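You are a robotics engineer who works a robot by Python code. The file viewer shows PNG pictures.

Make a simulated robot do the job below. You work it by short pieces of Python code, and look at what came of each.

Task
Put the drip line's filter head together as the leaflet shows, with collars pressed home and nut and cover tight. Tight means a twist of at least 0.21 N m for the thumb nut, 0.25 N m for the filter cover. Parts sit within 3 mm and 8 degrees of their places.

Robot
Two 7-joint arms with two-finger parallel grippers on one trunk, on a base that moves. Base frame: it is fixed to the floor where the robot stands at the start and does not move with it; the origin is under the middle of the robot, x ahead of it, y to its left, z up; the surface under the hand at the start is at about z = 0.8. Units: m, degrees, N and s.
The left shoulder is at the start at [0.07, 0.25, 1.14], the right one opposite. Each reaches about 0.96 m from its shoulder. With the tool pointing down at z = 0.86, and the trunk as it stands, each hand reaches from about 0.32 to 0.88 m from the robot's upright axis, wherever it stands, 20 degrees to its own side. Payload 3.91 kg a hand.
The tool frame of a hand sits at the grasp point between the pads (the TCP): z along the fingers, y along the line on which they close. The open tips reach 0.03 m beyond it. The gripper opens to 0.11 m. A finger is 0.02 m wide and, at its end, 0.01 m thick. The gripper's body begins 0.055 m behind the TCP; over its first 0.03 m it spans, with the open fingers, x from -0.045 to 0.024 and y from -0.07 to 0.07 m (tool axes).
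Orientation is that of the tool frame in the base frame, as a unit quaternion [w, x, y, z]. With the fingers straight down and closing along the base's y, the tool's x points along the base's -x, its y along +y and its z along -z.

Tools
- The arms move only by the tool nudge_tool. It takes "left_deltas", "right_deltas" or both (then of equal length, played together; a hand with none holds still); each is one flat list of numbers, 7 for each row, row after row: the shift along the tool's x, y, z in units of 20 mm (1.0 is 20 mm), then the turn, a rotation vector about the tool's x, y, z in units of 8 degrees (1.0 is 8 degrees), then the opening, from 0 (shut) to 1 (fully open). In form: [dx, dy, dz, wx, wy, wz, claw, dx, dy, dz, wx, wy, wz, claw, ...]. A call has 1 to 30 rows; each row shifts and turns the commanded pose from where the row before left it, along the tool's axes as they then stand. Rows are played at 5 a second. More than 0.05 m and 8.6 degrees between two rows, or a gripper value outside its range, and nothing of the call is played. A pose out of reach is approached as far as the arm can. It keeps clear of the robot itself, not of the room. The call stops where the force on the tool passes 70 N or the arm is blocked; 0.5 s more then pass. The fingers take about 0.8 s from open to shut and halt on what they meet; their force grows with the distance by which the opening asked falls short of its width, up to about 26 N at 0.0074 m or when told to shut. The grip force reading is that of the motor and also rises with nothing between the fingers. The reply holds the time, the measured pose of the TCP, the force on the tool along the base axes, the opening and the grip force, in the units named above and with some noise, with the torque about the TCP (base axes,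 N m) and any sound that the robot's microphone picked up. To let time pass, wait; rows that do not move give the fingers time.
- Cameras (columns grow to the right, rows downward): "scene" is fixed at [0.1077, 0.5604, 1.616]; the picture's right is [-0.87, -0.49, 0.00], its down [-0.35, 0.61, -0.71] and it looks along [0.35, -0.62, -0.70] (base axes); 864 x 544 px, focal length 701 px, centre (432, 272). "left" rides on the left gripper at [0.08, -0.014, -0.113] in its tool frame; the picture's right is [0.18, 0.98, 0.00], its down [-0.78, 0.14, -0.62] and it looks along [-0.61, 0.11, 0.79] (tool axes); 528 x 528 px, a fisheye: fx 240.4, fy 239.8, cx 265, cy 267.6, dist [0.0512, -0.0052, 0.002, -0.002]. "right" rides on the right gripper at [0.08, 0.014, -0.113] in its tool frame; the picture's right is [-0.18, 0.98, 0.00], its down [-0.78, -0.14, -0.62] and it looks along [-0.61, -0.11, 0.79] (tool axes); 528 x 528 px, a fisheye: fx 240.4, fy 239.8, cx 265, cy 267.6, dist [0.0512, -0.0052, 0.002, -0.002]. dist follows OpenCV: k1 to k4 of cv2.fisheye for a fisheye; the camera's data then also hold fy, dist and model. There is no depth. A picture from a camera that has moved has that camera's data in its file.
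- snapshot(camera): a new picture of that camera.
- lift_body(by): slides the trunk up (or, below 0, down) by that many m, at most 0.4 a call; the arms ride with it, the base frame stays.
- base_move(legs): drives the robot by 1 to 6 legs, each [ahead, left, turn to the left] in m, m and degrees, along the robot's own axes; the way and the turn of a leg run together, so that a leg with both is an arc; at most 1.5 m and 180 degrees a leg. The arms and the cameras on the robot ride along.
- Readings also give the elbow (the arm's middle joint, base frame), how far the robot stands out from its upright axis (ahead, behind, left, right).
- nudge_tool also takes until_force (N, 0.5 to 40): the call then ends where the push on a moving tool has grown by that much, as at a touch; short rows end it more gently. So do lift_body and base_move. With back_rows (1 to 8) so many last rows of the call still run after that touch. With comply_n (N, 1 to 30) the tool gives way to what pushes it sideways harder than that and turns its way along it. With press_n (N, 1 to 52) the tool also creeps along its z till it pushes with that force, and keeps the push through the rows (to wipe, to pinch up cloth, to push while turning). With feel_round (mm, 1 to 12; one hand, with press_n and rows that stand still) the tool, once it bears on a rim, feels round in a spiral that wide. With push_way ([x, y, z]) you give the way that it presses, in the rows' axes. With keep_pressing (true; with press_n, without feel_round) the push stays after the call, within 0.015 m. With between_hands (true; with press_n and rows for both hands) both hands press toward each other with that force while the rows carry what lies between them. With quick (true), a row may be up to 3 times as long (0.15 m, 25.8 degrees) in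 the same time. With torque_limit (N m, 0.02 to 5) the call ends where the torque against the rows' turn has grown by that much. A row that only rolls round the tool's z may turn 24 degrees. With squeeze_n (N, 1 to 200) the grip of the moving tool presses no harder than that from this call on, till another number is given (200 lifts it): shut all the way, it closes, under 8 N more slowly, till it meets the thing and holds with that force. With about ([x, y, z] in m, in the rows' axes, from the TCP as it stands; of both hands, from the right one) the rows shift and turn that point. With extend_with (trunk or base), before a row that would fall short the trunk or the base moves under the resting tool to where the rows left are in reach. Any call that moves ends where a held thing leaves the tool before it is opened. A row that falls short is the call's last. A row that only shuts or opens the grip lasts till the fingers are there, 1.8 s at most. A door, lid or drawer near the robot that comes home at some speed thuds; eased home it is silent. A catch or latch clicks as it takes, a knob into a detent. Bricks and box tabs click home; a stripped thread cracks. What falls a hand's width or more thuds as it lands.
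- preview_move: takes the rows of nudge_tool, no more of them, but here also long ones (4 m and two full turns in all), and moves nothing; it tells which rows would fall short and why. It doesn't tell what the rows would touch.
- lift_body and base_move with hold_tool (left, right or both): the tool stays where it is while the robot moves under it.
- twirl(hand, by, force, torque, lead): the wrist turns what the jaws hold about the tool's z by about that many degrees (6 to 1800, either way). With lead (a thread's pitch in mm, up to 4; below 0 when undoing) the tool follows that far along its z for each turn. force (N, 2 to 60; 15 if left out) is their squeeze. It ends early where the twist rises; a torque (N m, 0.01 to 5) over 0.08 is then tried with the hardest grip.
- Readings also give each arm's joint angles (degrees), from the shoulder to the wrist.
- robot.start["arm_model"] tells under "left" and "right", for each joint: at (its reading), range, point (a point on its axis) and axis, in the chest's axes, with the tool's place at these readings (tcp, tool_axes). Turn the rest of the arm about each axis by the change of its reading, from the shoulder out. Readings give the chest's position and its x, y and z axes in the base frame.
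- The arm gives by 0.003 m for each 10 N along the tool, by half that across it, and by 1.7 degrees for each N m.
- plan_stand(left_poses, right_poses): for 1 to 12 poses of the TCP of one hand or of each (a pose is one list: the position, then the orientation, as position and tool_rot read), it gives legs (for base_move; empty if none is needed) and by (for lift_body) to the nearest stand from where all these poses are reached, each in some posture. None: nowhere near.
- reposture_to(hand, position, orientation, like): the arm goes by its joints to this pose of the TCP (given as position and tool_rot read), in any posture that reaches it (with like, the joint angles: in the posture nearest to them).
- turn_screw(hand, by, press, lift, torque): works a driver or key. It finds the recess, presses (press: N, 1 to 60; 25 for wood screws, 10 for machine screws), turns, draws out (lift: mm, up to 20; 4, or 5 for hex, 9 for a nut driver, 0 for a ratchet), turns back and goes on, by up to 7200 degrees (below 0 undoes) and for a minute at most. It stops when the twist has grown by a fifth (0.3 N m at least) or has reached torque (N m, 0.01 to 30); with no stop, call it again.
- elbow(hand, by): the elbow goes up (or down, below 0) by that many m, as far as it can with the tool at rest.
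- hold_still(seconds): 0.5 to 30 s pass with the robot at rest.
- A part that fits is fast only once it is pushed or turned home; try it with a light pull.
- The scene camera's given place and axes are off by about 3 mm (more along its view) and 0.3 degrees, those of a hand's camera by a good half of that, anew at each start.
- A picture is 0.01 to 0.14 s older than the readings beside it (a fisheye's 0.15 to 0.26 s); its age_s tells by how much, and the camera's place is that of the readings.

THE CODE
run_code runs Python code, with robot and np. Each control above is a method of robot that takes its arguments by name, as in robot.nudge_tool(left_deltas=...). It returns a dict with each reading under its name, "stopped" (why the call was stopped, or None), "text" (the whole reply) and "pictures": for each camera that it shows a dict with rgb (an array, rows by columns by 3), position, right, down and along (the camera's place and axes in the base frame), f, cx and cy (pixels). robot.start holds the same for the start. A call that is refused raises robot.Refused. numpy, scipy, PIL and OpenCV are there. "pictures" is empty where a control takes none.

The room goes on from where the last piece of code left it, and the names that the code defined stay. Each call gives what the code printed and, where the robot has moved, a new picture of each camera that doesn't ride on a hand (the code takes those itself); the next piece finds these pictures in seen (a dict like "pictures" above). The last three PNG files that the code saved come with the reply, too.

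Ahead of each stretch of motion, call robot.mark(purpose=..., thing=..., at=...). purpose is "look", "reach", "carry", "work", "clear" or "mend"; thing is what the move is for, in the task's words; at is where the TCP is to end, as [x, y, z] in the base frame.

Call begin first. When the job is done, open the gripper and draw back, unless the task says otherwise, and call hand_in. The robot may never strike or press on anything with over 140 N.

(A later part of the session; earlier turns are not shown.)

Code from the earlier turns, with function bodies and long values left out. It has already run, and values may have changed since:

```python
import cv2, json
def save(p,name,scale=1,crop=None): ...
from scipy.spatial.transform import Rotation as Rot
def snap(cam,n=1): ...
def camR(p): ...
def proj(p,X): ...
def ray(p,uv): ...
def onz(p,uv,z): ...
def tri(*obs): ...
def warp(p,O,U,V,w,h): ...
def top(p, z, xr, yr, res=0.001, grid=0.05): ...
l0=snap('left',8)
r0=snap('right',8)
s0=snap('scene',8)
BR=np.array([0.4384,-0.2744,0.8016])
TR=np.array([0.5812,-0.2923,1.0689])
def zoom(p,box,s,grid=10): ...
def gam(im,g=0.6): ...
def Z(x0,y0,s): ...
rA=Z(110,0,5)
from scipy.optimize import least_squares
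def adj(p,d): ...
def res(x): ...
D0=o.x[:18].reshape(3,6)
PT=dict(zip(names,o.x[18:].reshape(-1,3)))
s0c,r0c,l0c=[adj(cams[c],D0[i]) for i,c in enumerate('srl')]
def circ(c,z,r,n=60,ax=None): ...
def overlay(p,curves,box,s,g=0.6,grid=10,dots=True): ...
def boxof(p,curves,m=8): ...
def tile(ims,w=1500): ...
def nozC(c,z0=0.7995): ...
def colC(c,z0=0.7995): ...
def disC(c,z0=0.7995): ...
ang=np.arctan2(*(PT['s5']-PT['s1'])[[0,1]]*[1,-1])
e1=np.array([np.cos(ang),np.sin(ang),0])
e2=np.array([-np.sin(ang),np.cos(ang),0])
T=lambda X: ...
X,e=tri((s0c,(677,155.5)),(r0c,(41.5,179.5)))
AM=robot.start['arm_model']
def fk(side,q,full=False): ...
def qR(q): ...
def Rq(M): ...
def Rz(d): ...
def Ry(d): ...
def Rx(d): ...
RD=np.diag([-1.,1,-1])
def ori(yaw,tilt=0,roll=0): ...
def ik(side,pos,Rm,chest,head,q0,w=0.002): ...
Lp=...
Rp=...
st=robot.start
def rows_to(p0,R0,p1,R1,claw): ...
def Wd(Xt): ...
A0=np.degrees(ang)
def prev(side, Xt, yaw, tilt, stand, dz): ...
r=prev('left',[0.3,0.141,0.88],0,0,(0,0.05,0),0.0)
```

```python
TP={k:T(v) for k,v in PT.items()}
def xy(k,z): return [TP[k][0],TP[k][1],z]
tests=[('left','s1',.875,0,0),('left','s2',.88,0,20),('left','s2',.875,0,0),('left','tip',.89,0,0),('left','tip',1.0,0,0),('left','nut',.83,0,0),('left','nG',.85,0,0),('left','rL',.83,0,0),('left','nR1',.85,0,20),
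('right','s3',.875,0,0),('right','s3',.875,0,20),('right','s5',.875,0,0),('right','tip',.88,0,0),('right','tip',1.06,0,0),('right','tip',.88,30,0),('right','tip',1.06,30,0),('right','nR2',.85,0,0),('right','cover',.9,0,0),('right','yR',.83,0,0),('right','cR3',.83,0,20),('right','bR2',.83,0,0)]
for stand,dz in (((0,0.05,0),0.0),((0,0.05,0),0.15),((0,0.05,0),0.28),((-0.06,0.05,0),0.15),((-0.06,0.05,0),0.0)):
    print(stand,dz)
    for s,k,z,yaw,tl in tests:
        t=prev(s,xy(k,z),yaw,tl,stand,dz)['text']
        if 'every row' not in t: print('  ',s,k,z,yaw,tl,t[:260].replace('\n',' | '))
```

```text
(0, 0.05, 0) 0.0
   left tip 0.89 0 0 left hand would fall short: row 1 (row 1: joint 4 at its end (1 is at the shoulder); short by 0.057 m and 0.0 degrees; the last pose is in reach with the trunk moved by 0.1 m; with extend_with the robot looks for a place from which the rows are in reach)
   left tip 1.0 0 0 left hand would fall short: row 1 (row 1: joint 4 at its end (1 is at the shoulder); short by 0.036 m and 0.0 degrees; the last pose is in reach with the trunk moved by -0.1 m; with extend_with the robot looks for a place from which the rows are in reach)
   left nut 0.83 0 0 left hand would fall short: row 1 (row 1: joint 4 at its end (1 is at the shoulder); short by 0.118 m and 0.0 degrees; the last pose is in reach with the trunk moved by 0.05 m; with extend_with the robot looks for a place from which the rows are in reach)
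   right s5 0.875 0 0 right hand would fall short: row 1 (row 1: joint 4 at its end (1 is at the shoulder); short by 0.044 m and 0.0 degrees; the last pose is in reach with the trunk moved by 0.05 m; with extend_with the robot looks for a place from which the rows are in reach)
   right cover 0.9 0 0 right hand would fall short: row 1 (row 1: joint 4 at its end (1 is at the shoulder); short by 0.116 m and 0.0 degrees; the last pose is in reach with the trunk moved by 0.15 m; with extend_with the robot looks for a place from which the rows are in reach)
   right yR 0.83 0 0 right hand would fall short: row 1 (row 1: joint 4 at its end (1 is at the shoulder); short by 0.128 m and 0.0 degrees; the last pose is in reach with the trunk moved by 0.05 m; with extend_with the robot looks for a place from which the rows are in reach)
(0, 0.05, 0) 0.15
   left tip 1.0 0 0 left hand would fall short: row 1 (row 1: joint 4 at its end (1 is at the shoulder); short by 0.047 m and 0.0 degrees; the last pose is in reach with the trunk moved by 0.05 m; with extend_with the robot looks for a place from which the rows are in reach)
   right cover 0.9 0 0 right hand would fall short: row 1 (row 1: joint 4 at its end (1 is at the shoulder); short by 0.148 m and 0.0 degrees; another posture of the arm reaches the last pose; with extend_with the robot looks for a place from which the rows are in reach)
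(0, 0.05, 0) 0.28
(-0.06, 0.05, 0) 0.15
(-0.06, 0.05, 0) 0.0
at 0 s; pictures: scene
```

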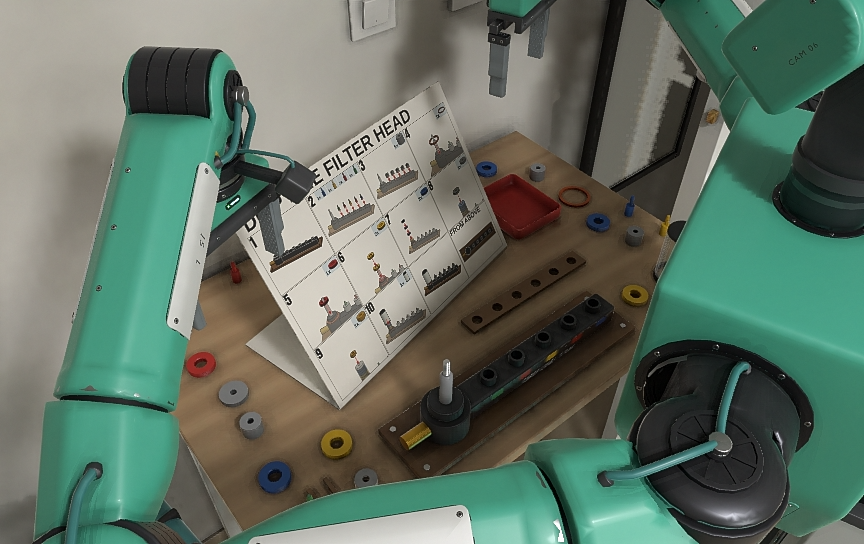

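```python
BLt,BRt,TRt=T(np.array([0.4961,0.1403,0.802])),T(BR),T(TR); TLt=BLt+(TRt-BRt)
print(BLt,BRt,TRt,TLt, proj(s0c,Wd(TLt)),proj(r0c,Wd(TLt)))
uu,vv=np.meshgrid(np.linspace(0,1,43),np.linspace(0,1,31))
LEAF=(BLt+uu[...,None]*(BRt-BLt)+vv[...,None]*(TLt-BLt)).reshape(-1,3)
def segd(P,a,b):
    t=np.clip((P-a)@(b-a)/np.dot(b-a,b-a),0,1); return np.linalg.norm(P-a-t[:,None]*(b-a),axis=1).min()
def boxd(P,tcp,A,lo,hi):
    c=(P-tcp)@A; return np.linalg.norm(np.maximum(np.maximum(np.array(lo)-c,c-np.array(hi)),0),axis=1).min()
def hand_boxes(side,op=0.11):
    cy=-0.014 if side=='left' else 0.014
    return [((-0.045,-0.07,-0.085),(0.024,0.07,-0.055)),((-0.04,-0.07,-0.125),(0.04,0.07,-0.085)),((-0.045,-0.05,-0.225),(0.045,0.05,-0.125)),((0.0,cy-0.022,-0.15),(0.11,cy+0.022,-0.10)),((-0.011,-op/2-0.017,-0.055),(0.011,op/2+0.017,0.0)),((-0.01,-op/2-0.011,0),(0.01,op/2+0.011,0.03))]
def corners(tcp,A,lo,hi):
    return np.array([[x,y,z] for x in (lo[0],hi[0]) for y in (lo[1],hi[1]) for z in (lo[2],hi[2])])@A.T+tcp
def clear_t(side,q,chest,head,op=0.04):
    t,A,P,ax=fk(side,q,True); Rb=Rz(head); t=Rb@t+chest; A=Rb@A; P=P@Rb.T+chest
    fa=segd(LEAF,P[4],P[5])-0.05; fa=min(fa,segd(LEAF,P[3],P[4])-0.06)
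    hb=hand_boxes(side,op)
    h=min(boxd(LEAF,t,A,*b) for b in hb); w=0.762-max(corners(t,A,*b)[:,0].max() for b in hb)
    return fa,h,w,P[3]
def ik_sw(side,pos,Rm,chest,head,sw,q0=None):
    Rb=Rz(head); pc=Rb.T@(np.array(pos)-chest); Rc=Rb.T@Rm; rg=np.array(AM[side]['range'])
    def f(q):
        t,A,P,ax=fk(side,q,True)
        return np.r_[(t-pc)*100,Rot.from_matrix(A@Rc.T).as_rotvec()*20,(swivel(side,P)-sw)*0.02]
    q0=np.array(AM[side]['at']) if q0 is None else q0
    o=least_squares(f,np.clip(q0,rg[:,0]+.1,rg[:,1]-.1),bounds=(rg[:,0],rg[:,1]))
    return o.x,np.linalg.norm(o.fun[:3])/100,o.fun[6]/0.02
def swivel(side,P):
    n=P[5]-P[1]; n/=np.linalg.norm(n); e=P[3]-P[1]; e-=n*(e@n); out=np.cross([0,0,1],n)*(1 if side=='left' else -1); out/=np.linalg.norm(out); up=np.array([0,0,1.])-n*n[2]; up/=np.linalg.norm(up)
    return np.degrees(np.arctan2(e@up,e@out))
for s in ('left','right'): print(swivel(s,fk(s,AM[s]['at'],True)[2]))
for stand,dz in (((0,0.05,0),0.28),((0,0.05,0),0.2),((0,0.08,-10),0.28),((0,0.12,-10),0.2),((0,0.12,-20),0.2)):
  for yaw,tl in ((0,20),(-15,30),(-30,45)):
    Rm=ori(yaw,tl); pos=np.array(xy('nR1',0.822))-Rm[:,2]*0.02; ch=np.array([stand[0],stand[1],1.14+dz]); s=''
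    for sw in (-30,0,30,60):
        q,e,es=ik_sw('left',pos,Rm,ch,stand[2],sw); c=clear_t('left',q,ch,stand[2]); s+=' | sw%d e%.3f q4 %d fa %.3f'%(sw+es,e,q[3],c[0])
    print(stand,dz,yaw,tl,'hand %.3f wall %.3f'%c[1:3],s)
```

```text
[0.412 0.31  0.802] [ 0.5079 -0.0976  0.8016] [ 0.6475 -0.0627  1.0689] [0.5516 0.3449 1.0693] [230.3465 219.3919] [493.9086 286.9647]
-16.573014357685423
-14.233213034693245
(0, 0.05, 0) 0.28 0 20 hand 0.041 wall 0.016  | sw-29 e0.000 q4 49 fa -0.045 | sw0 e0.000 q4 49 fa -0.029 | sw29 e0.000 q4 49 fa -0.006 | sw54 e0.000 q4 49 fa 0.005
(0, 0.05, 0) 0.28 -15 30 hand 0.025 wall 0.011  | sw-29 e0.000 q4 55 fa -0.025 | sw0 e0.000 q4 55 fa -0.020 | sw29 e0.000 q4 55 fa -0.020 | sw54 e0.000 q4 55 fa -0.015
(0, 0.05, 0) 0.28 -30 45 hand 0.036 wall 0.005  | sw9 e0.002 q4 55 fa 0.014 | sw14 e0.001 q4 54 fa 0.015 | sw27 e0.000 q4 54 fa 0.015 | sw56 e0.000 q4 54 fa 0.002
(0, 0.05, 0) 0.2 0 20 hand 0.041 wall 0.016  | sw-30 e0.000 q4 64 fa -0.027 | sw0 e0.000 q4 64 fa -0.021 | sw29 e0.000 q4 64 fa -0.005 | sw52 e0.000 q4 64 fa 0.008
(0, 0.05, 0) 0.2 -15 30 hand 0.025 wall 0.011  | sw-29 e0.000 q4 69 fa -0.012 | sw0 e0.000 q4 69 fa -0.007 | sw29 e0.000 q4 69 fa -0.013 | sw52 e0.000 q4 69 fa -0.013
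(0, 0.05, 0) 0.2 -30 45 hand 0.037 wall 0.005  | sw-5 e0.001 q4 69 fa 0.025 | sw0 e0.000 q4 69 fa 0.027 | sw28 e0.000 q4 69 fa 0.023 | sw29 e0.000 q4 69 fa 0.023
(0, 0.08, -10) 0.28 0 20 hand 0.041 wall 0.016  | sw-29 e0.000 q4 62 fa -0.030 | sw0 e0.000 q4 62 fa -0.014 | sw29 e0.000 q4 62 fa 0.008 | sw55 e0.000 q4 62 fa 0.019
(0, 0.08, -10) 0.28 -15 30 hand 0.025 wall 0.011  | sw-29 e0.000 q4 66 fa -0.015 | sw0 e0.000 q4 66 fa -0.008 | sw29 e0.000 q4 66 fa -0.007 | sw55 e0.000 q4 66 fa -0.002
(0, 0.08, -10) 0.28 -30 45 hand 0.037 wall 0.004  | sw-10 e0.000 q4 65 fa 0.023 | sw0 e0.000 q4 65 fa 0.026 | sw14 e0.000 q4 65 fa 0.026 | sw15 e0.000 q4 65 fa 0.026
(0, 0.12, -10) 0.2 0 20 hand 0.041 wall 0.016  | sw-29 e0.000 q4 74 fa -0.007 | sw0 e0.000 q4 74 fa 0.001 | sw29 e0.000 q4 74 fa 0.013 | sw51 e0.000 q4 74 fa 0.022
(0, 0.12, -10) 0.2 -15 30 hand 0.025 wall 0.011  | sw-29 e0.000 q4 78 fa 0.003 | sw0 e0.000 q4 78 fa 0.007 | sw29 e0.000 q4 78 fa 0.003 | sw50 e0.000 q4 78 fa 0.003
(0, 0.12, -10) 0.2 -30 45 hand 0.037 wall 0.005  | sw-27 e0.000 q4 79 fa 0.033 | sw0 e0.000 q4 79 fa 0.036 | sw18 e0.000 q4 79 fa 0.035 | sw19 e0.000 q4 79 fa 0.035
(0, 0.12, -20) 0.2 0 20 hand 0.041 wall 0.016  | sw-29 e0.000 q4 82 fa -0.002 | sw0 e0.000 q4 82 fa 0.007 | sw29 e0.000 q4 82 fa 0.021 | sw49 e0.000 q4 82 fa 0.030
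(0, 0.12, -20) 0.2 -15 30 hand 0.025 wall 0.011  | sw-29 e0.000 q4 86 fa 0.004 | sw0 e0.000 q4 86 fa 0.010 | sw29 e0.000 q4 86 fa 0.008 | sw49 e0.000 q4 86 fa 0.009
(0, 0.12, -20) 0.2 -30 45 hand 0.037 wall 0.004  | sw-27 e0.000 q4 86 fa 0.033 | sw0 e0.000 q4 86 fa 0.037 | sw12 e0.000 q4 86 fa 0.037 | sw13 e0.000 q4 86 fa 0.038
at 0 s; pictures: none, as the robot has not moved
```

```python
def tilted_tcp(c,Rm,zc,fwd=0.008):
    # lowest pad corner at height zc, part axis fwd ahead of that corner
    h=-Rm[:,0].copy(); h[2]=0; h/=np.linalg.norm(h)
    C=np.array([c[0],c[1],zc])-h*fwd
    return C-Rm@np.array([0.01,0,0.03])
for stand,dz in (((0,0.12,-10),0.25),((-0.02,0.14,-12),0.22),((-0.02,0.16,-15),0.22)):
  ch=np.array([stand[0],stand[1],1.14+dz])
  for yaw,tl in ((-20,35),(-25,40),(-30,45),(-35,50)):
    Rm=ori(yaw,tl); pos=tilted_tcp(TP['nR1'],Rm,0.822); s=''
    for sw in (-40,-20,0,20):
        q,e,es=ik_sw('left',pos,Rm,ch,stand[2],sw); c=clear_t('left',q,ch,stand[2],0.028); s+=' | sw%d e%.3f q6 %d fa %.3f'%(sw+es,e,q[5],c[0])
    print(stand,dz,yaw,tl,'hand %.3f wall %.3f'%c[1:3],s)
  for yaw,tl in ((0,20),(0,25),(10,30)):
    Rm=ori(yaw,tl); pos=tilted_tcp(TP['cR3'],Rm,0.805); s=''
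    for sw in (-40,-20,0,20):
        q,e,es=ik_sw('right',pos,Rm,ch,stand[2],sw); c=clear_t('right',q,ch,stand[2],0.045); s+=' | sw%d e%.3f q4 %d fa %.3f'%(sw+es,e,q[3],c[0])
    print('  R',yaw,tl,'hand %.3f wall %.3f'%c[1:3],s)
  for s,k,z,yaw,tl in tests+[('left','s2',.89,-25,40),('left','s2',.95,-25,40),('left','s2',.89,0,40),('left','s4',.88,0,0),('left','nut',.9,0,0),('left','nut',.95,0,0)]:
    t=prev(s,xy(k,z),yaw,tl,stand,dz)['text']
    if 'every row' not in t: print('  ',s,k,z,yaw,tl,t[:260].replace('\n',' | '))
```

```text
(0, 0.12, -10) 0.25 -20 35 hand 0.013 wall 0.016  | sw-39 e0.000 q6 47 fa -0.004 | sw-19 e0.000 q6 40 fa 0.002 | sw0 e0.000 q6 33 fa 0.004 | sw19 e0.000 q6 26 fa 0.002
(0, 0.12, -10) 0.25 -25 40 hand 0.015 wall 0.015  | sw-37 e0.000 q6 40 fa 0.008 | sw-19 e0.000 q6 33 fa 0.013 | sw0 e0.000 q6 26 fa 0.015 | sw20 e0.000 q6 20 fa 0.014
(0, 0.12, -10) 0.25 -30 45 hand 0.026 wall 0.015  | sw-25 e0.000 q6 28 fa 0.025 | sw-19 e0.000 q6 26 fa 0.027 | sw0 e0.000 q6 18 fa 0.029 | sw12 e0.000 q6 15 fa 0.029
(0, 0.12, -10) 0.25 -35 50 hand 0.033 wall 0.014  | sw-11 e0.000 q6 15 fa 0.044 | sw-11 e0.000 q6 15 fa 0.044 | sw0 e0.000 q6 10 fa 0.046 | sw7 e0.000 q6 8 fa 0.046
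  R 0 20 hand 0.032 wall 0.018  | sw-39 e0.000 q4 39 fa 0.040 | sw-19 e0.000 q4 39 fa 0.041 | sw0 e0.000 q4 39 fa 0.041 | sw20 e0.000 q4 39 fa 0.041
  R 0 25 hand 0.029 wall 0.022  | sw-39 e0.000 q4 45 fa 0.036 | sw-19 e0.000 q4 45 fa 0.036 | sw0 e0.000 q4 45 fa 0.036 | sw19 e0.000 q4 45 fa 0.036
  R 10 30 hand 0.040 wall 0.017  | sw-39 e0.000 q4 49 fa 0.051 | sw-19 e0.000 q4 49 fa 0.051 | sw0 e0.000 q4 49 fa 0.051 | sw20 e0.000 q4 49 fa 0.051
   right bR2 0.83 0 0 right hand would fall short: row 1 (row 1: joint 7 at its end (1 is at the shoulder); short by 0.005 m and 0.0 degrees; another posture of the arm reaches the last pose; with extend_with the robot looks for a place from which the rows are in reach)
   left s2 0.89 -25 40 left hand would fall short: row 1 (row 1: joint 3, 5 at its end (1 is at the shoulder); short by 0.049 m and 4.0 degrees; another posture of the arm reaches the last pose; with extend_with the robot looks for a place from which the rows are in reach)
   left nut 0.95 0 0 left hand would fall short: row 1 (row 1: joint 4 at its end (1 is at the shoulder); short by 0.222 m and 4.0 degrees; another posture of the arm reaches the last pose; with extend_with the robot looks for a place from which the rows are in reach)
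(-0.02, 0.14, -12) 0.22 -20 35 hand 0.013 wall 0.016  | sw-39 e0.000 q6 51 fa 0.000 | sw-19 e0.000 q6 44 fa 0.005 | sw0 e0.000 q6 36 fa 0.007 | sw19 e0.000 q6 28 fa 0.005
(-0.02, 0.14, -12) 0.22 -25 40 hand 0.015 wall 0.015  | sw-39 e0.000 q6 44 fa 0.011 | sw-19 e0.000 q6 37 fa 0.015 | sw0 e0.000 q6 29 fa 0.017 | sw19 e0.000 q6 22 fa 0.015
(-0.02, 0.14, -12) 0.22 -30 45 hand 0.026 wall 0.015  | sw-29 e0.000 q6 33 fa 0.027 | sw-19 e0.000 q6 29 fa 0.029 | sw0 e0.000 q6 22 fa 0.030 | sw17 e0.000 q6 17 fa 0.030
(-0.02, 0.14, -12) 0.22 -35 50 hand 0.033 wall 0.014  | sw-16 e0.000 q6 20 fa 0.045 | sw-15 e0.000 q6 20 fa 0.046 | sw0 e0.000 q6 13 fa 0.047 | sw9 e0.000 q6 10 fa 0.047
  R 0 20 hand 0.032 wall 0.018  | sw-39 e0.000 q4 33 fa 0.039 | sw-19 e0.000 q4 33 fa 0.040 | sw0 e0.000 q4 33 fa 0.040 | sw19 e0.000 q4 33 fa 0.040
  R 0 25 hand 0.029 wall 0.022  | sw-39 e0.000 q4 40 fa 0.035 | sw-19 e0.000 q4 40 fa 0.036 | sw0 e0.000 q4 40 fa 0.036 | sw19 e0.000 q4 40 fa 0.036
  R 10 30 hand 0.040 wall 0.017  | sw-31 e0.000 q4 44 fa 0.050 | sw-19 e0.000 q4 44 fa 0.051 | sw0 e0.000 q4 44 fa 0.051 | sw20 e0.000 q4 44 fa 0.051
   right bR2 0.83 0 0 right hand would fall short: row 1 (row 1: joint 7 at its end (1 is at the shoulder); short by 0.026 m and 1.0 degrees; the last pose is in reach with the trunk moved by -0.05 m; with extend_with the robot looks for a place from which the rows are in reach)
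   left nut 0.9 0 0 left hand would fall short: row 1 (row 1: joint 4 at its end (1 is at the shoulder); short by 0.165 m and 4.0 degrees; another posture of the arm reaches the last pose; with extend_with the robot looks for a place from which the rows are in reach)
   left nut 0.95 0 0 left hand would fall short: row 1 (row 1: joint 4 at its end (1 is at the shoulder); short by 0.204 m and 4.0 degrees; the last pose is in reach with the trunk moved by 0.05 m; with extend_with the robot looks for a place from which the rows are in reach)
(-0.02, 0.16, -15) 0.22 -20 35 hand 0.013 wall 0.016  | sw-40 e0.000 q6 52 fa 0.003 | sw-19 e0.000 q6 45 fa 0.008 | sw0 e0.000 q6 37 fa 0.010 | sw19 e0.000 q6 30 fa 0.007
(-0.02, 0.16, -15) 0.22 -25 40 hand 0.015 wall 0.015  | sw-39 e0.000 q6 45 fa 0.013 | sw-19 e0.000 q6 38 fa 0.017 | sw0 e0.000 q6 31 fa 0.019 | sw19 e0.000 q6 25 fa 0.017
(-0.02, 0.16, -15) 0.22 -30 45 hand 0.026 wall 0.015  | sw-34 e0.000 q6 36 fa 0.028 | sw-19 e0.000 q6 30 fa 0.031 | sw0 e0.000 q6 23 fa 0.032 | sw13 e0.000 q6 20 fa 0.031
(-0.02, 0.16, -15) 0.22 -35 50 hand 0.033 wall 0.014  | sw-21 e0.000 q6 23 fa 0.046 | sw-19 e0.000 q6 22 fa 0.047 | sw0 e0.000 q6 15 fa 0.048 | sw6 e0.000 q6 13 fa 0.048
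  R 0 20 hand 0.032 wall 0.018  | sw-34 e0.001 q4 24 fa 0.037 | sw-19 e0.000 q4 23 fa 0.038 | sw0 e0.000 q4 23 fa 0.039 | sw20 e0.000 q4 23 fa 0.039
  R 0 25 hand 0.029 wall 0.022  | sw-39 e0.000 q4 33 fa 0.035 | sw-19 e0.000 q4 33 fa 0.035 | sw0 e0.000 q4 33 fa 0.036 | sw19 e0.000 q4 33 fa 0.036
  R 10 30 hand 0.040 wall 0.017  | sw-16 e0.001 q4 39 fa 0.049 | sw-12 e0.001 q4 38 fa 0.050 | sw0 e0.000 q4 38 fa 0.051 | sw19 e0.000 q4 38 fa 0.051
   right bR2 0.83 0 0 right hand would fall short: row 1 (row 1: joint 7 at its end (1 is at the shoulder); short by 0.046 m and 1.0 degrees; the last pose is in reach with the trunk moved by -0.1 m; with extend_with the robot looks for a place from which the rows are in reach)
   left nut 0.9 0 0 left hand would fall short: row 1 (row 1: joint 4 at its end (1 is at the shoulder); short by 0.225 m and 6.0 degrees; another posture of the arm reaches the last pose; with extend_with the robot looks for a place from which the rows are in reach)
   left nut 0.95 0 0 left hand would fall short: row 1 (row 1: joint 4 at its end (1 is at the shoulder); short by 0.23 m and 6.0 degrees; the last pose is in reach with the trunk moved by 0.05 m; with extend_with the robot looks for a place from which the rows are in reach)
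at 0 s; pictures: scene
```

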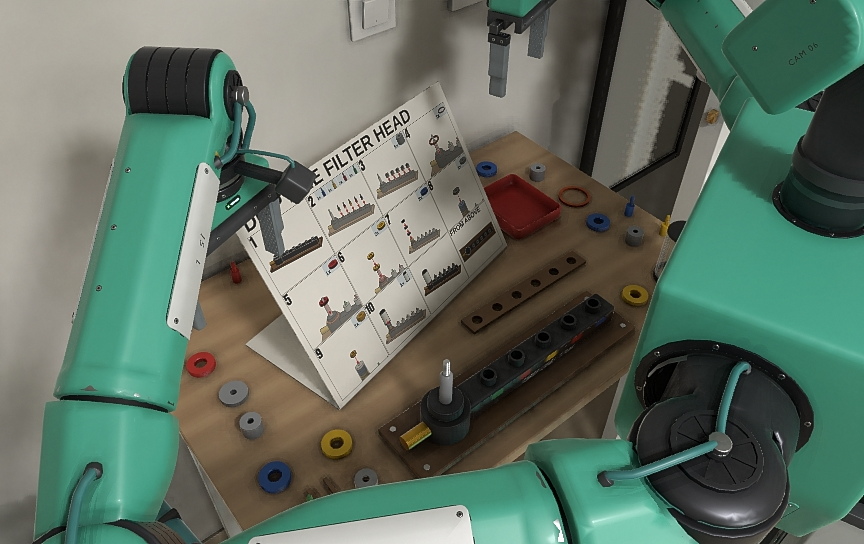

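```python
tests2=[('left','s1',.88,0,0),('left','s1',.95,0,0),('left','s2',.875,0,0),('left','tip',.89,0,0),('left','tip',1.0,0,0),('left','nut',.83,0,0),('left','nut',.93,0,0),('left','nG',.85,0,0),('left','nG',.93,0,0),('left','rL',.83,0,0),
('right','s3',.875,0,0),('right','s3',.89,0,25),('right','s5',.875,0,0),('right','s5',.95,0,0),('right','tip',.88,0,0),('right','tip',1.06,0,0),('right','tip',.88,30,0),('right','tip',1.06,30,0),('right','nR2',.85,0,0),('right','cover',.9,0,0),('right','cover',1.0,0,0),('right','yR',.83,0,0),('right','bR2',.83,0,0),('right','bR2',.9,0,0),('right','bR2',.83,0,10)]
for stand,dz in (((-0.07,0.08,0),0.1),((-0.07,0.10,-5),0.12),((-0.09,0.10,-3),0.08),((-0.07,0.08,0),0.16)):
  ch=np.array([stand[0],stand[1],1.14+dz]); print(stand,dz)
  for yaw,tl in ((-30,45),(-35,50),(-38,52)):
    Rm=ori(yaw,tl); pos=tilted_tcp(TP['nR1'],Rm,0.822); s=''
    for sw in (-40,-20,0,20):
        q,e,es=ik_sw('left',pos,Rm,ch,stand[2],sw); c=clear_t('left',q,ch,stand[2],0.028); s+=' | sw%d e%.3f q5 %d q6 %d fa %.3f'%(sw+es,e,q[4],q[5],c[0])
    print(' L',yaw,tl,'hand %.3f wall %.3f'%c[1:3],s, prev('left',pos,yaw,tl,stand,dz)['text'][:100])
  for yaw,tl in ((0,25),):
    Rm=ori(yaw,tl); pos=tilted_tcp(TP['cR3'],Rm,0.805); s=''
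    for sw in (-30,0):
        q,e,es=ik_sw('right',pos,Rm,ch,stand[2],sw); c=clear_t('right',q,ch,stand[2],0.045); s+=' | sw%d e%.3f q4 %d fa %.3f'%(sw+es,e,q[3],c[0])
    print(' R',yaw,tl,'hand %.3f wall %.3f'%c[1:3],s,prev('right',pos,yaw,tl,stand,dz)['text'][:100])
  for k in ('s2','s4'):
    for yaw in (0,-35,-55):
      pos=tilted_tcp(TP[k],ori(yaw,50),0.866); t=prev('left',pos,yaw,50,stand,dz)['text']; print('   ',k,yaw,t[:150])
  for s,k,z,yaw,tl in tests2:
    t=prev(s,xy(k,z),yaw,tl,stand,dz)['text']
    if 'every row' not in t: print('  ',s,k,z,yaw,tl,t[35:200].replace('\n',' | '))
```

```text
(-0.07, 0.08, 0) 0.1
 L -30 45 hand 0.026 wall 0.015  | sw-6 e0.001 q5 -115 q6 30 fa 0.024 | sw-4 e0.000 q5 -113 q6 29 fa 0.025 | sw0 e0.000 q5 -111 q6 26 fa 0.026 | sw20 e0.000 q5 -104 q6 15 fa 0.023 every row is in reach
 L -35 50 hand 0.029 wall 0.015  | sw12 e0.002 q5 -103 q6 13 fa 0.036 | sw15 e0.002 q5 -101 q6 11 fa 0.037 | sw20 e0.002 q5 -97 q6 8 fa 0.037 | sw26 e0.002 q5 -92 q6 4 fa 0.037 every row is in reach
 L -38 52 hand 0.042 wall 0.014  | sw21 e0.004 q5 -99 q6 5 fa 0.040 | sw24 e0.004 q5 -96 q6 3 fa 0.040 | sw27 e0.004 q5 -94 q6 1 fa 0.040 | sw32 e0.000 q5 -163 q6 -5 fa 0.049 every row is in reach
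 R 0 25 hand 0.029 wall 0.022  | sw-30 e0.000 q4 61 fa 0.036 | sw0 e0.000 q4 61 fa 0.036 every row is in reach
    s2 0 every row is in reach
    s2 -35 left hand would fall short: row 1 (row 1: joint 4, 5 at its end (1 is at the shoulder); short by 0.072 m and 10.0 degrees; another posture of the arm 
    s2 -55 every row is in reach
    s4 0 every row is in reach
    s4 -35 every row is in reach
    s4 -55 left hand would fall short: row 1 (row 1: joint 5 at its end (1 is at the shoulder); short by 0.046 m and 7.0 degrees; another posture of the arm reac
(-0.07, 0.1, -5) 0.12
 L -30 45 hand 0.026 wall 0.015  | sw-15 e0.000 q5 -123 q6 34 fa 0.026 | sw-14 e0.000 q5 -122 q6 33 fa 0.027 | sw0 e0.000 q5 -119 q6 26 fa 0.028 | sw19 e0.000 q5 -119 q6 15 fa 0.026 every row is in reach
 L -35 50 hand 0.033 wall 0.014  | sw2 e0.001 q5 -112 q6 17 fa 0.042 | sw4 e0.001 q5 -110 q6 16 fa 0.043 | sw7 e0.000 q5 -108 q6 14 fa 0.044 | sw19 e0.000 q5 -109 q6 7 fa 0.043 every row is in reach
 L -38 52 hand 0.042 wall 0.014  | sw14 e0.002 q5 -105 q6 8 fa 0.048 | sw17 e0.002 q5 -102 q6 6 fa 0.049 | sw21 e0.001 q5 -99 q6 3 fa 0.049 | sw28 e0.000 q5 -163 q6 -1 fa 0.052 every row is in reach
 R 0 25 hand 0.029 wall 0.022  | sw-29 e0.000 q4 51 fa 0.036 | sw0 e0.000 q4 51 fa 0.036 every row is in reach
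    s2 0 every row is in reach
    s2 -35 left hand would fall short: row 1 (row 1: joint 4, 5 at its end (1 is at the shoulder); short by 0.084 m and 10.0 degrees; another posture of the arm 
    s2 -55 left hand would fall short: row 1 (row 1: joint 5, 7 at its end (1 is at the shoulder); short by 0.025 m and 4.0 degrees; another posture of the arm r
    s4 0 every row is in reach
    s4 -35 every row is in reach
    s4 -55 left hand would fall short: row 1 (row 1: joint 5 at its end (1 is at the shoulder); short by 0.066 m and 9.0 degrees; another posture of the arm reac
(-0.09, 0.1, -3) 0.08
 L -30 45 hand 0.026 wall 0.015  | sw-11 e0.001 q5 -117 q6 34 fa 0.026 | sw-9 e0.000 q5 -116 q6 33 fa 0.027 | sw0 e0.000 q5 -111 q6 28 fa 0.027 | sw20 e0.000 q5 -104 q6 17 fa 0.025 every row is in reach
 L -35 50 hand 0.031 wall 0.015  | sw8 e0.002 q5 -105 q6 17 fa 0.039 | sw11 e0.002 q5 -102 q6 15 fa 0.039 | sw16 e0.001 q5 -98 q6 12 fa 0.040 | sw23 e0.001 q5 -93 q6 7 fa 0.040 every row is in reach
 L -38 52 hand 0.031 wall 0.016  | sw18 e0.004 q5 -99 q6 8 fa 0.043 | sw21 e0.004 q5 -97 q6 6 fa 0.043 | sw24 e0.003 q5 -94 q6 4 fa 0.043 | sw28 e0.003 q5 -91 q6 2 fa 0.043 every row is in reach
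 R 0 25 hand 0.029 wall 0.022  | sw-29 e0.000 q4 52 fa 0.036 | sw0 e0.000 q4 52 fa 0.036 every row is in reach
    s2 0 every row is in reach
    s2 -35 left hand would fall short: row 1 (row 1: joint 4, 5 at its end (1 is at the shoulder); short by 0.055 m and 8.0 degrees; another posture of the arm r
    s2 -55 every row is in reach
    s4 0 every row is in reach
    s4 -35 every row is in reach
    s4 -55 left hand would fall short: row 1 (row 1: joint 5 at its end (1 is at the shoulder); short by 0.03 m and 5.0 degrees; another posture of the arm reach
(-0.07, 0.08, 0) 0.16
 L -30 45 hand 0.026 wall 0.015  | sw0 e0.001 q5 -112 q6 21 fa 0.019 | sw3 e0.001 q5 -109 q6 20 fa 0.020 | sw7 e0.000 q5 -106 q6 18 fa 0.021 | sw19 e0.000 q5 -100 q6 11 fa 0.020 every row is in reach
 L -35 50 hand 0.033 wall 0.014  | sw17 e0.004 q5 -102 q6 5 fa 0.030 | sw21 e0.003 q5 -99 q6 4 fa 0.030 | sw25 e0.003 q5 -96 q6 2 fa 0.030 | sw31 e0.000 q5 -163 q6 -3 fa 0.036 every row is in reach
 L -38 52 hand 0.042 wall 0.014  | sw27 e0.000 q5 -163 q6 -7 fa 0.047 | sw28 e0.000 q5 -163 q6 -7 fa 0.047 | sw28 e0.000 q5 -163 q6 -7 fa 0.047 | sw28 e0.000 q5 -163 q6 -7 fa 0.047 every row is in reach
 R 0 25 hand 0.029 wall 0.022  | sw-29 e0.000 q4 53 fa 0.036 | sw0 e0.000 q4 53 fa 0.036 every row is in reach
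    s2 0 every row is in reach
    s2 -35 left hand would fall short: row 1 (row 1: joint 5 at its end (1 is at the shoulder); short by 0.105 m and 13.0 degrees; another posture of the arm rea
    s2 -55 every row is in reach
    s4 0 every row is in reach
    s4 -35 left hand would fall short: row 1 (row 1: joint 3, 5 at its end (1 is at the shoulder); short by 0.048 m and 6.0 degrees; another posture of the arm r
    s4 -55 left hand would fall short: row 1 (row 1: joint 5 at its end (1 is at the shoulder); short by 0.081 m and 12.0 degrees; another posture of the arm rea
at 0 s; pictures: scene
```

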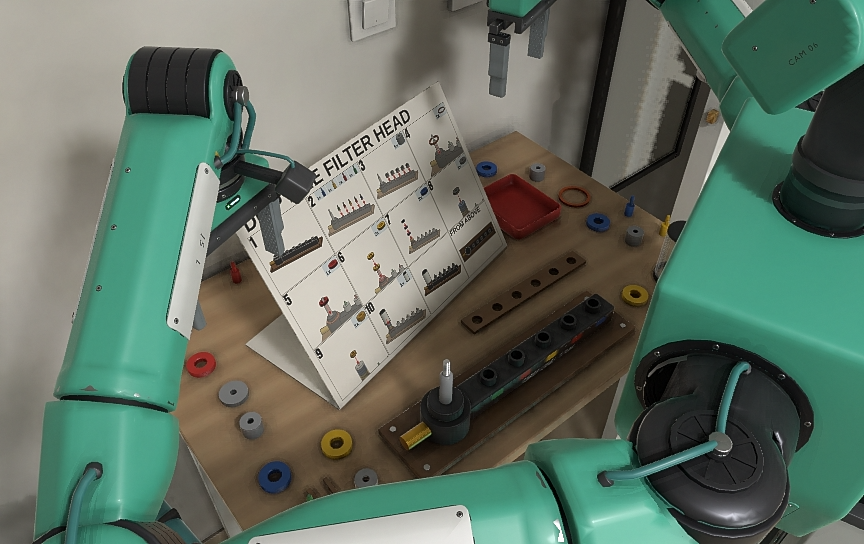

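```python
ST=dict(robot.start)
LOG=[]
def upd(r):
    for k,v in r.items():
        if k not in('pictures',): ST[k]=v
    LOG.append({k:v for k,v in r.items() if k!='pictures'})
    return r
def pose(s): return np.array(ST[s+'_position']),qR(ST[s+'_tool_rot'])
RW=Rz(A0)   # table frame -> base frame
def tpose(s):
    p,Rm=pose(s); return RW.T@p,RW.T@Rm
def mark(purpose,thing,at): robot.mark(purpose=purpose,thing=thing,at=[float(round(v,4)) for v in RW@np.array(at,float)])
mark('reach','green dripper',xy('nG',0.855))
r=upd(robot.lift_body(by=0.07)); print(r['stopped'])
d=Wd(np.array([-0.09,0.10,0]))[:2]-np.array(ST['robot x, y, heading'][:2]); th=A0-3-ST['robot x, y, heading'][2]
b=Rz(-th/2)[:2,:2]@d/np.sinc(np.radians(th/2)/np.pi); print(b,th)
r=upd(robot.base_move(legs=[[float(b[0]),float(b[1]),float(th)]])); print(r['text']); print(r['pictures'].keys())
print(tpose('left'),tpose('right'))
l1=snap('left',4); r1=snap('right',4)
save(l1,'l.png',2); save(r1,'r.png',2)
```

```text
None
[-0.073   0.1164] -24.27041279448575
time_s: 3.6
left_position: [0.5327, 0.2259, 1.2013]
left_tool_rot: [-0.001, 0.002, 1.0, 0.0]
left_wrist_force: [-0.2, 0.0, 0.0]
left_ft_torque: [0.0, -0.03, 0.0]
left_gripper_width: 0.1098
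left_finger_force: 0.0
left_joint angles: [92.5, 44.7, -64.7, 106.5, -80.0, 115.3, -115.6]
left_elbow: [0.3674, 0.5185, 1.2314]
right_position: [0.4383, -0.2399, 1.2411]
right_tool_rot: [0.0, 0.002, 1.0, -0.001]
right_wrist_force: [-0.4, -0.7, -1.3]
right_ft_torque: [0.02, 0.01, 0.01]
right_gripper_width: 0.1101
right_finger_force: 0.1
right_joint angles: [101.0, 51.8, -65.0, 118.7, -66.1, 115.2, -106.1]
right_elbow: [0.3201, -0.5525, 1.2674]
trunk travel left (down, up): [-0.645, 0.295]
robot x, y, heading: [-0.0018, 0.0013, -0.5]
stands out: [0.586, 0.29, 0.601, 0.633]
chest position: [0.0031, 0.0012, 1.2104]
chest axes: [[1.0, -0.0035, -0.0037], [0.0035, 1.0, 0.0001], [0.0037, -0.0001, 1.0]]
stops so far: 1
stopped in leg 1: the robot was blocked (the scanner: something stands in an arm's way); the commanded pose is now the measured one
dict_keys([])
(array([0.4152, 0.403 , 1.2013]), array([[-0.9339, -0.3574, -0.0019],
       [-0.3574,  0.9339, -0.0007],
       [ 0.002 , -0.    , -1.    ]])) (array([ 0.4954, -0.0654,  1.2411]), array([[-0.9339, -0.3574,  0.0007],
       [-0.3574,  0.9339, -0.0019],
       [-0.    , -0.002 , -1.    ]]))
at 4 s; pictures: scene, l.png, r.png
```

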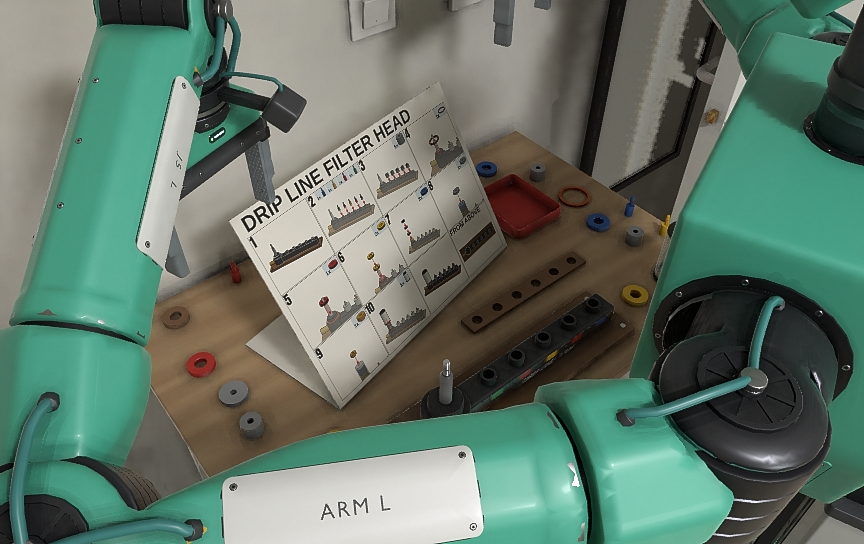

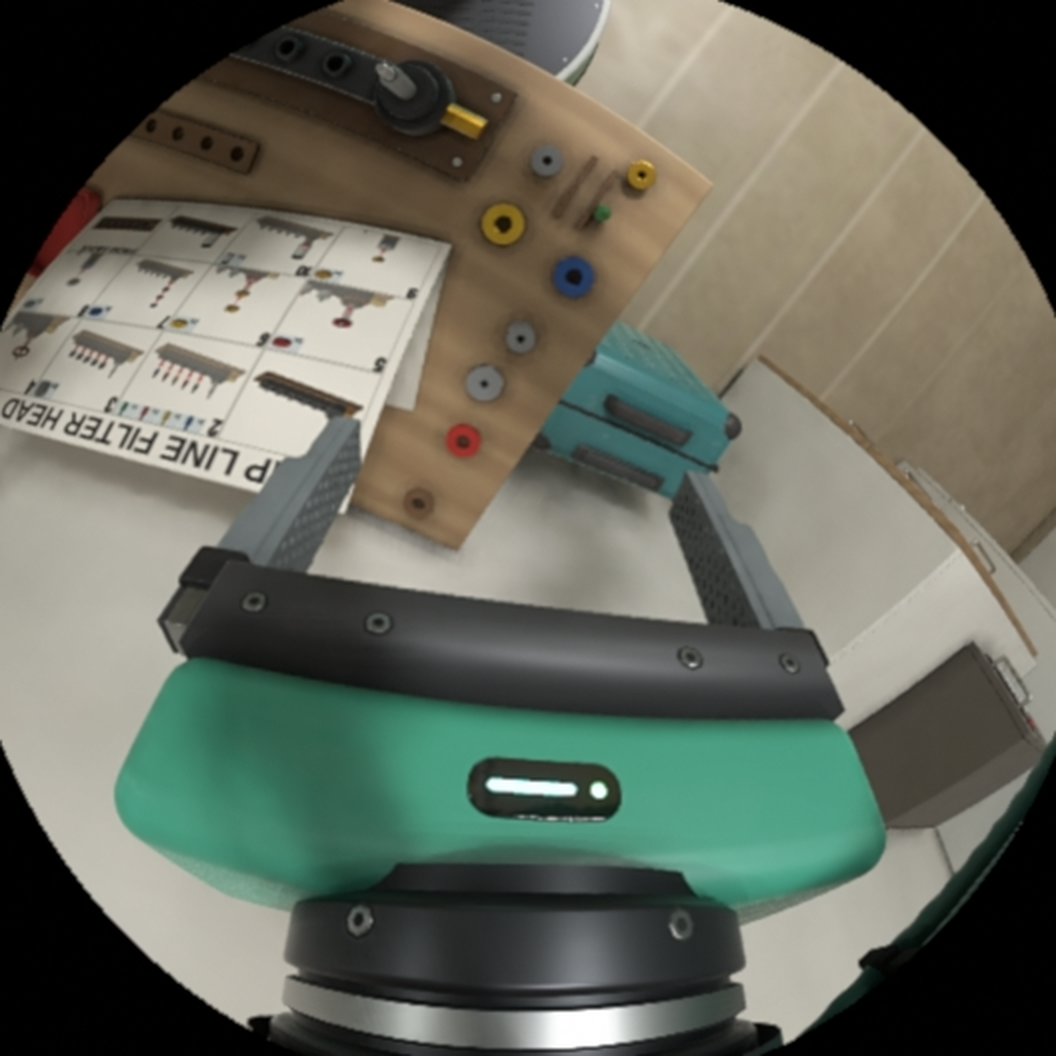

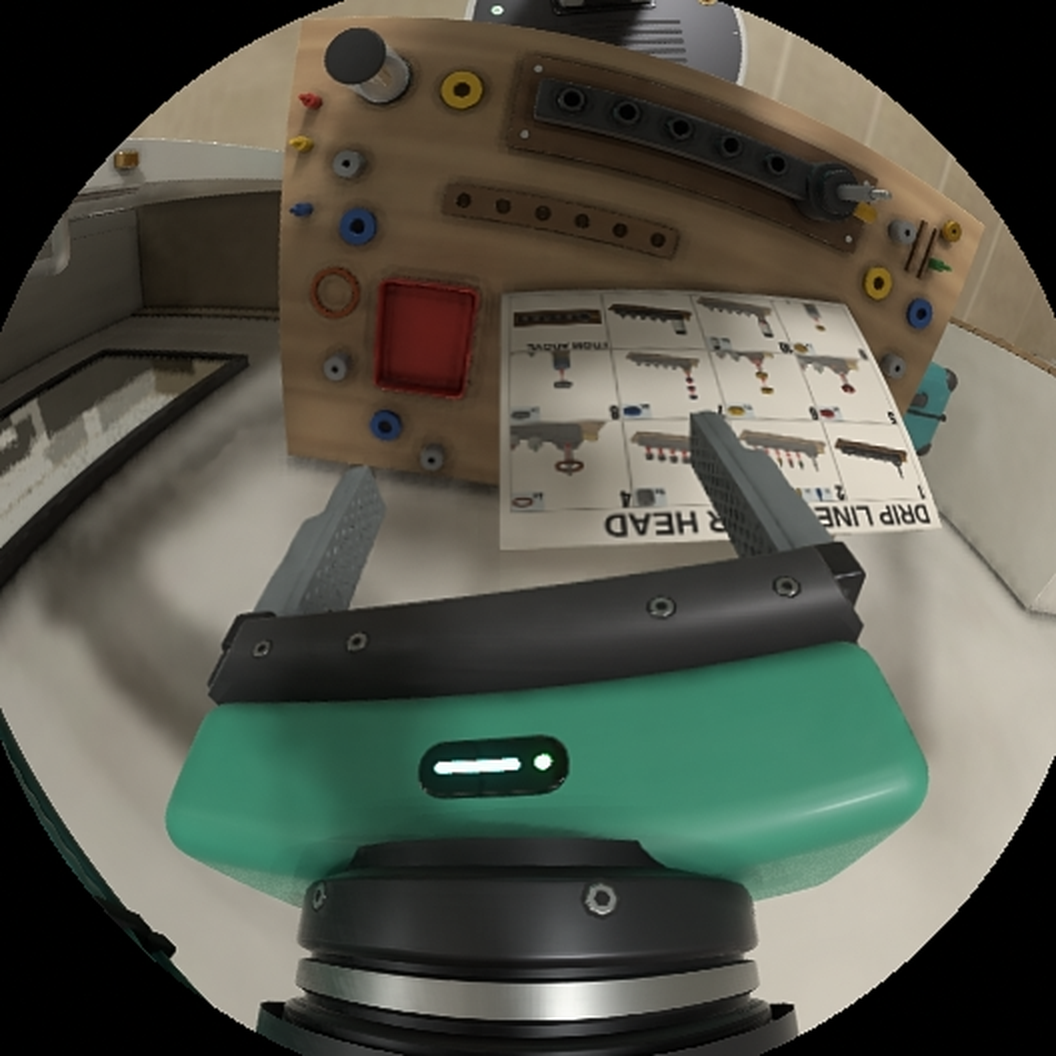

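```python
s1=snap('scene',4); s1c=adj(s1,D0[0]); r1c=adj(r1,D0[1]); l1c=adj(l1,D0[2])
X,e=tri((s1c,(712,117)),(r1c,(63,79.5))); print(X,T(X),e)
save(gam(zoom(s1,(600,0,800,260),4,20),0.8),'s.png'); save(gam(zoom(r1,(0,0,200,200),5,20),0.7),'r.png')
print(T(np.array(ST['right_elbow'])),T(np.array(ST['left_elbow'])))
```

```text
[ 0.2074 -0.5224  0.9965] [ 0.382  -0.4123  0.9965] [0.0003, 0.0003]
[ 0.498  -0.3996  1.2674] [0.1554 0.6162 1.2314]
at 4 s; pictures: s.png, r.png
```

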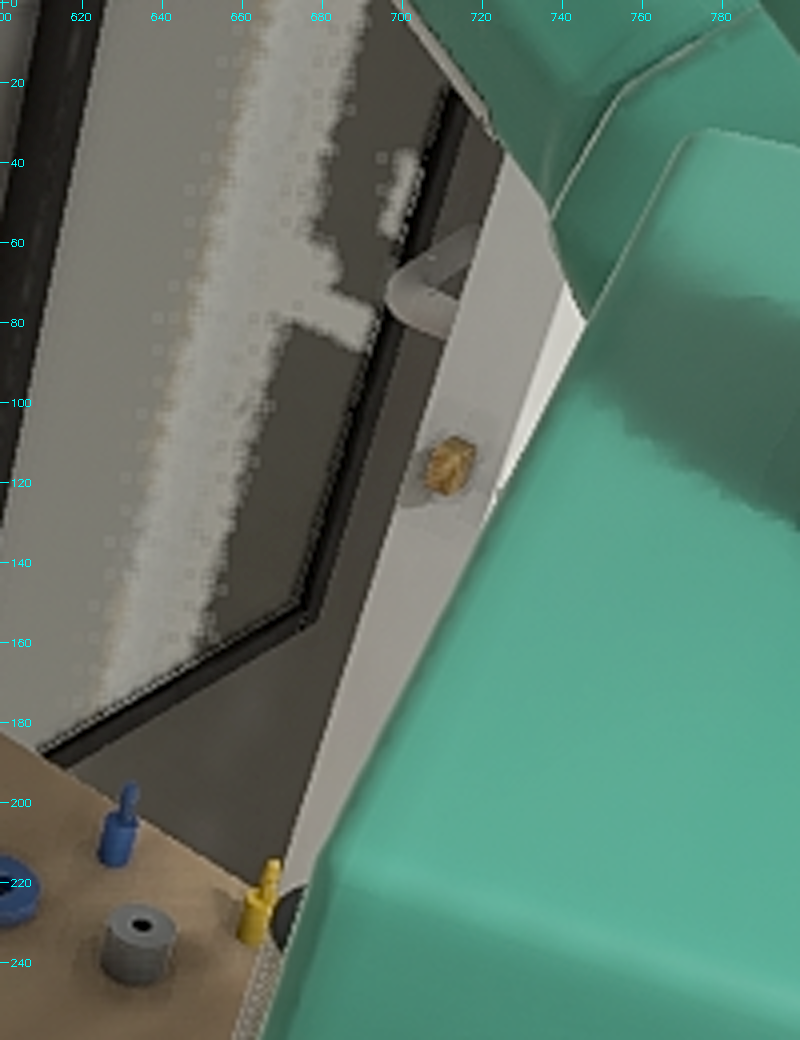

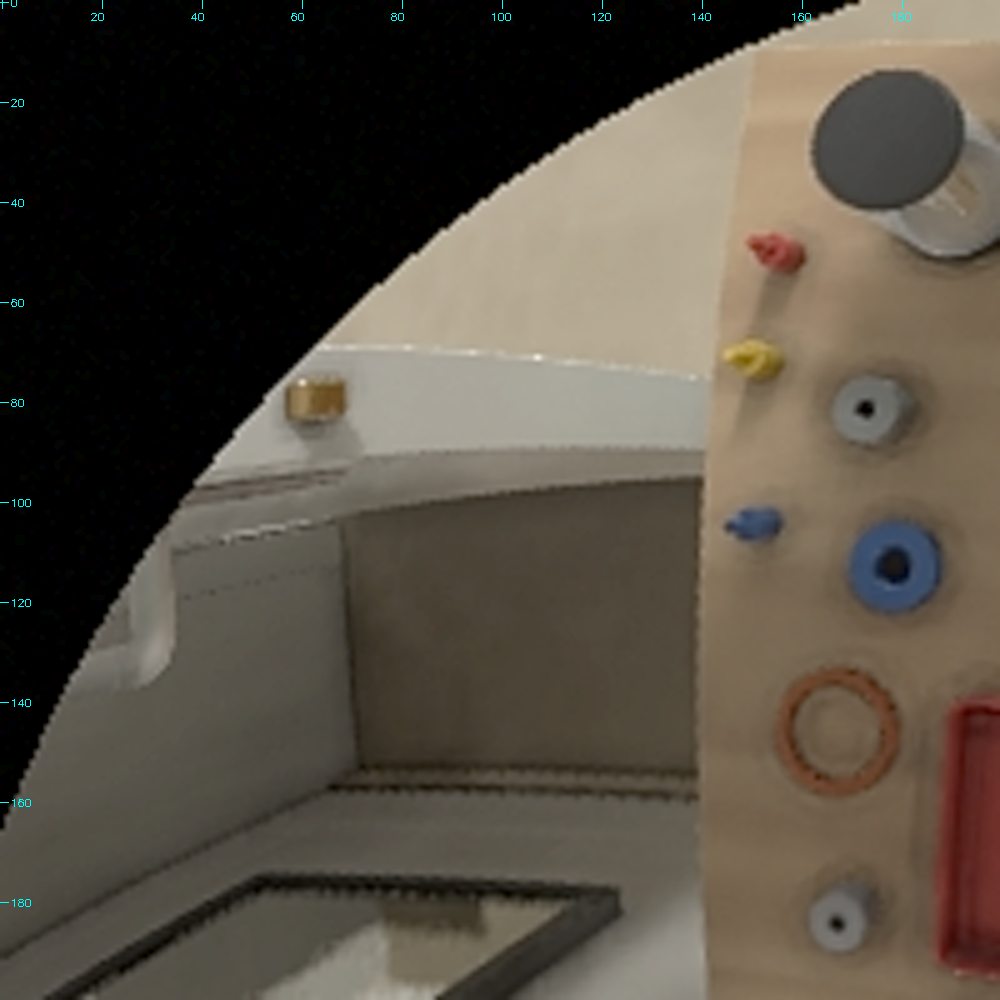

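```python
def vline(obs):
    A=[];b=[]
    for p,uv in obs:
        d=T(ray(p,uv)); o=T(np.array(p['position'])); n=np.array([-d[1],d[0]]); n/=np.linalg.norm(n); A.append(n); b.append(n@o[:2])
    x=np.linalg.lstsq(np.array(A),np.array(b),rcond=None)[0]; return x,np.array(A)@x-b
print('front',vline([(r1c,(70,68.7)),(r1c,(138,74.5)),(s1c,(741,70)),(s1c,(725,118))]))
print('back',vline([(r1c,(72,90.5)),(r1c,(138,88.5)),(s1c,(724.5,38)),(s1c,(671,215))]))
print('floor line of leaf',T(onz(r1c,(70,102.3),0.01)),T(onz(r1c,(138,94.5),0.01)))
X,e=tri((s1c,(700,73)),(r1c,(30,132))); print('handle',T(X),e)
def arm_t(side):
    q=ST[side+'_joint angles']; t,A,P,ax=fk(side,q,True); Cx=np.array(ST['chest axes']).T; c=np.array(ST['chest position'])
    return (P@Cx.T+c)@RW, RW.T@(Cx@t+c)
P,t=arm_t('right'); print(P,t,tpose('right')[0])
print(T(np.r_[ST['robot x, y, heading'][:2],0]))
```

```text
front (array([ 0.363 , -0.4166]), array([ 0.0002, -0.0002, -0.0002,  0.0002]))
back (array([ 0.4011, -0.4125]), array([-0.0006,  0.0006, -0.0012,  0.0012]))
floor line of leaf [ 0.4353 -1.2597  0.01  ] [ 0.4158 -0.7764  0.01  ]
handle [ 0.4626 -0.4825  1.016 ] [0.0001, 0.0001]
[[ 0.1263 -0.137   1.2107]
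 [ 0.1533 -0.2076  1.2107]
 [ 0.2551 -0.2695  1.2249]
 [ 0.5001 -0.3992  1.269 ]
 [ 0.5095 -0.2944  1.3269]
 [ 0.4902 -0.0677  1.4341]
 [ 0.4903 -0.0676  1.3791]] [ 0.4905 -0.0676  1.2441] [ 0.4954 -0.0654  1.2411]
[-0.0021  0.0006  0.    ]
at 4 s; pictures: none, as the robot has not moved
```

```python
def skel(side,S=None):
    S=S or ST
    q=S[side+'_joint angles']; t,A,P,ax=fk(side,q,True); Cx=np.array(S['chest axes']).T; c=np.array(S['chest position'])
    return P@Cx.T+c, ax@Cx.T, Cx@t+c, Cx@A
def draw_skel(p,S):
    im=p['rgb'].copy(); im=cv2.resize(im,None,fx=1.6,fy=1.6)
    for side in ('left','right'):
        P,ax,t,A=skel(side,S)
        segs=[(P[1],P[2],.05),(P[2],P[3],.05),(P[3],P[4],.05),(P[4],P[5],.045),(P[5],P[6],.04)]
        for a,b,rad in segs:
            for u in np.linspace(0,1,4):
                X=a+(b-a)*u; dep=(X-p['position'])@p['along']
                if dep>0.1:
                    uv=proj(p,X)*1.6; cv2.circle(im,tuple(int(v) for v in uv),int(rad/dep*701*1.6),(255,0,0),1); cv2.circle(im,tuple(int(v) for v in uv),3,(255,255,0),-1)
        tp,Rm=np.array(S[side+'_position']),qR(S[side+'_tool_rot'])
        for b in hand_boxes(side):
            c=proj(p,corners(tp,Rm,*b))*1.6
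            for i in range(8):
                for j in (1,2,4):
                    if i&j==0: cv2.line(im,tuple(int(v) for v in c[i]),tuple(int(v) for v in c[i+j]),(0,0,255),1)
    return im
save(draw_skel(s0c,robot.start),'a.png'); save(draw_skel(s1c,ST),'b.png')
```

```text
at 4 s; pictures: a.png, b.png
```

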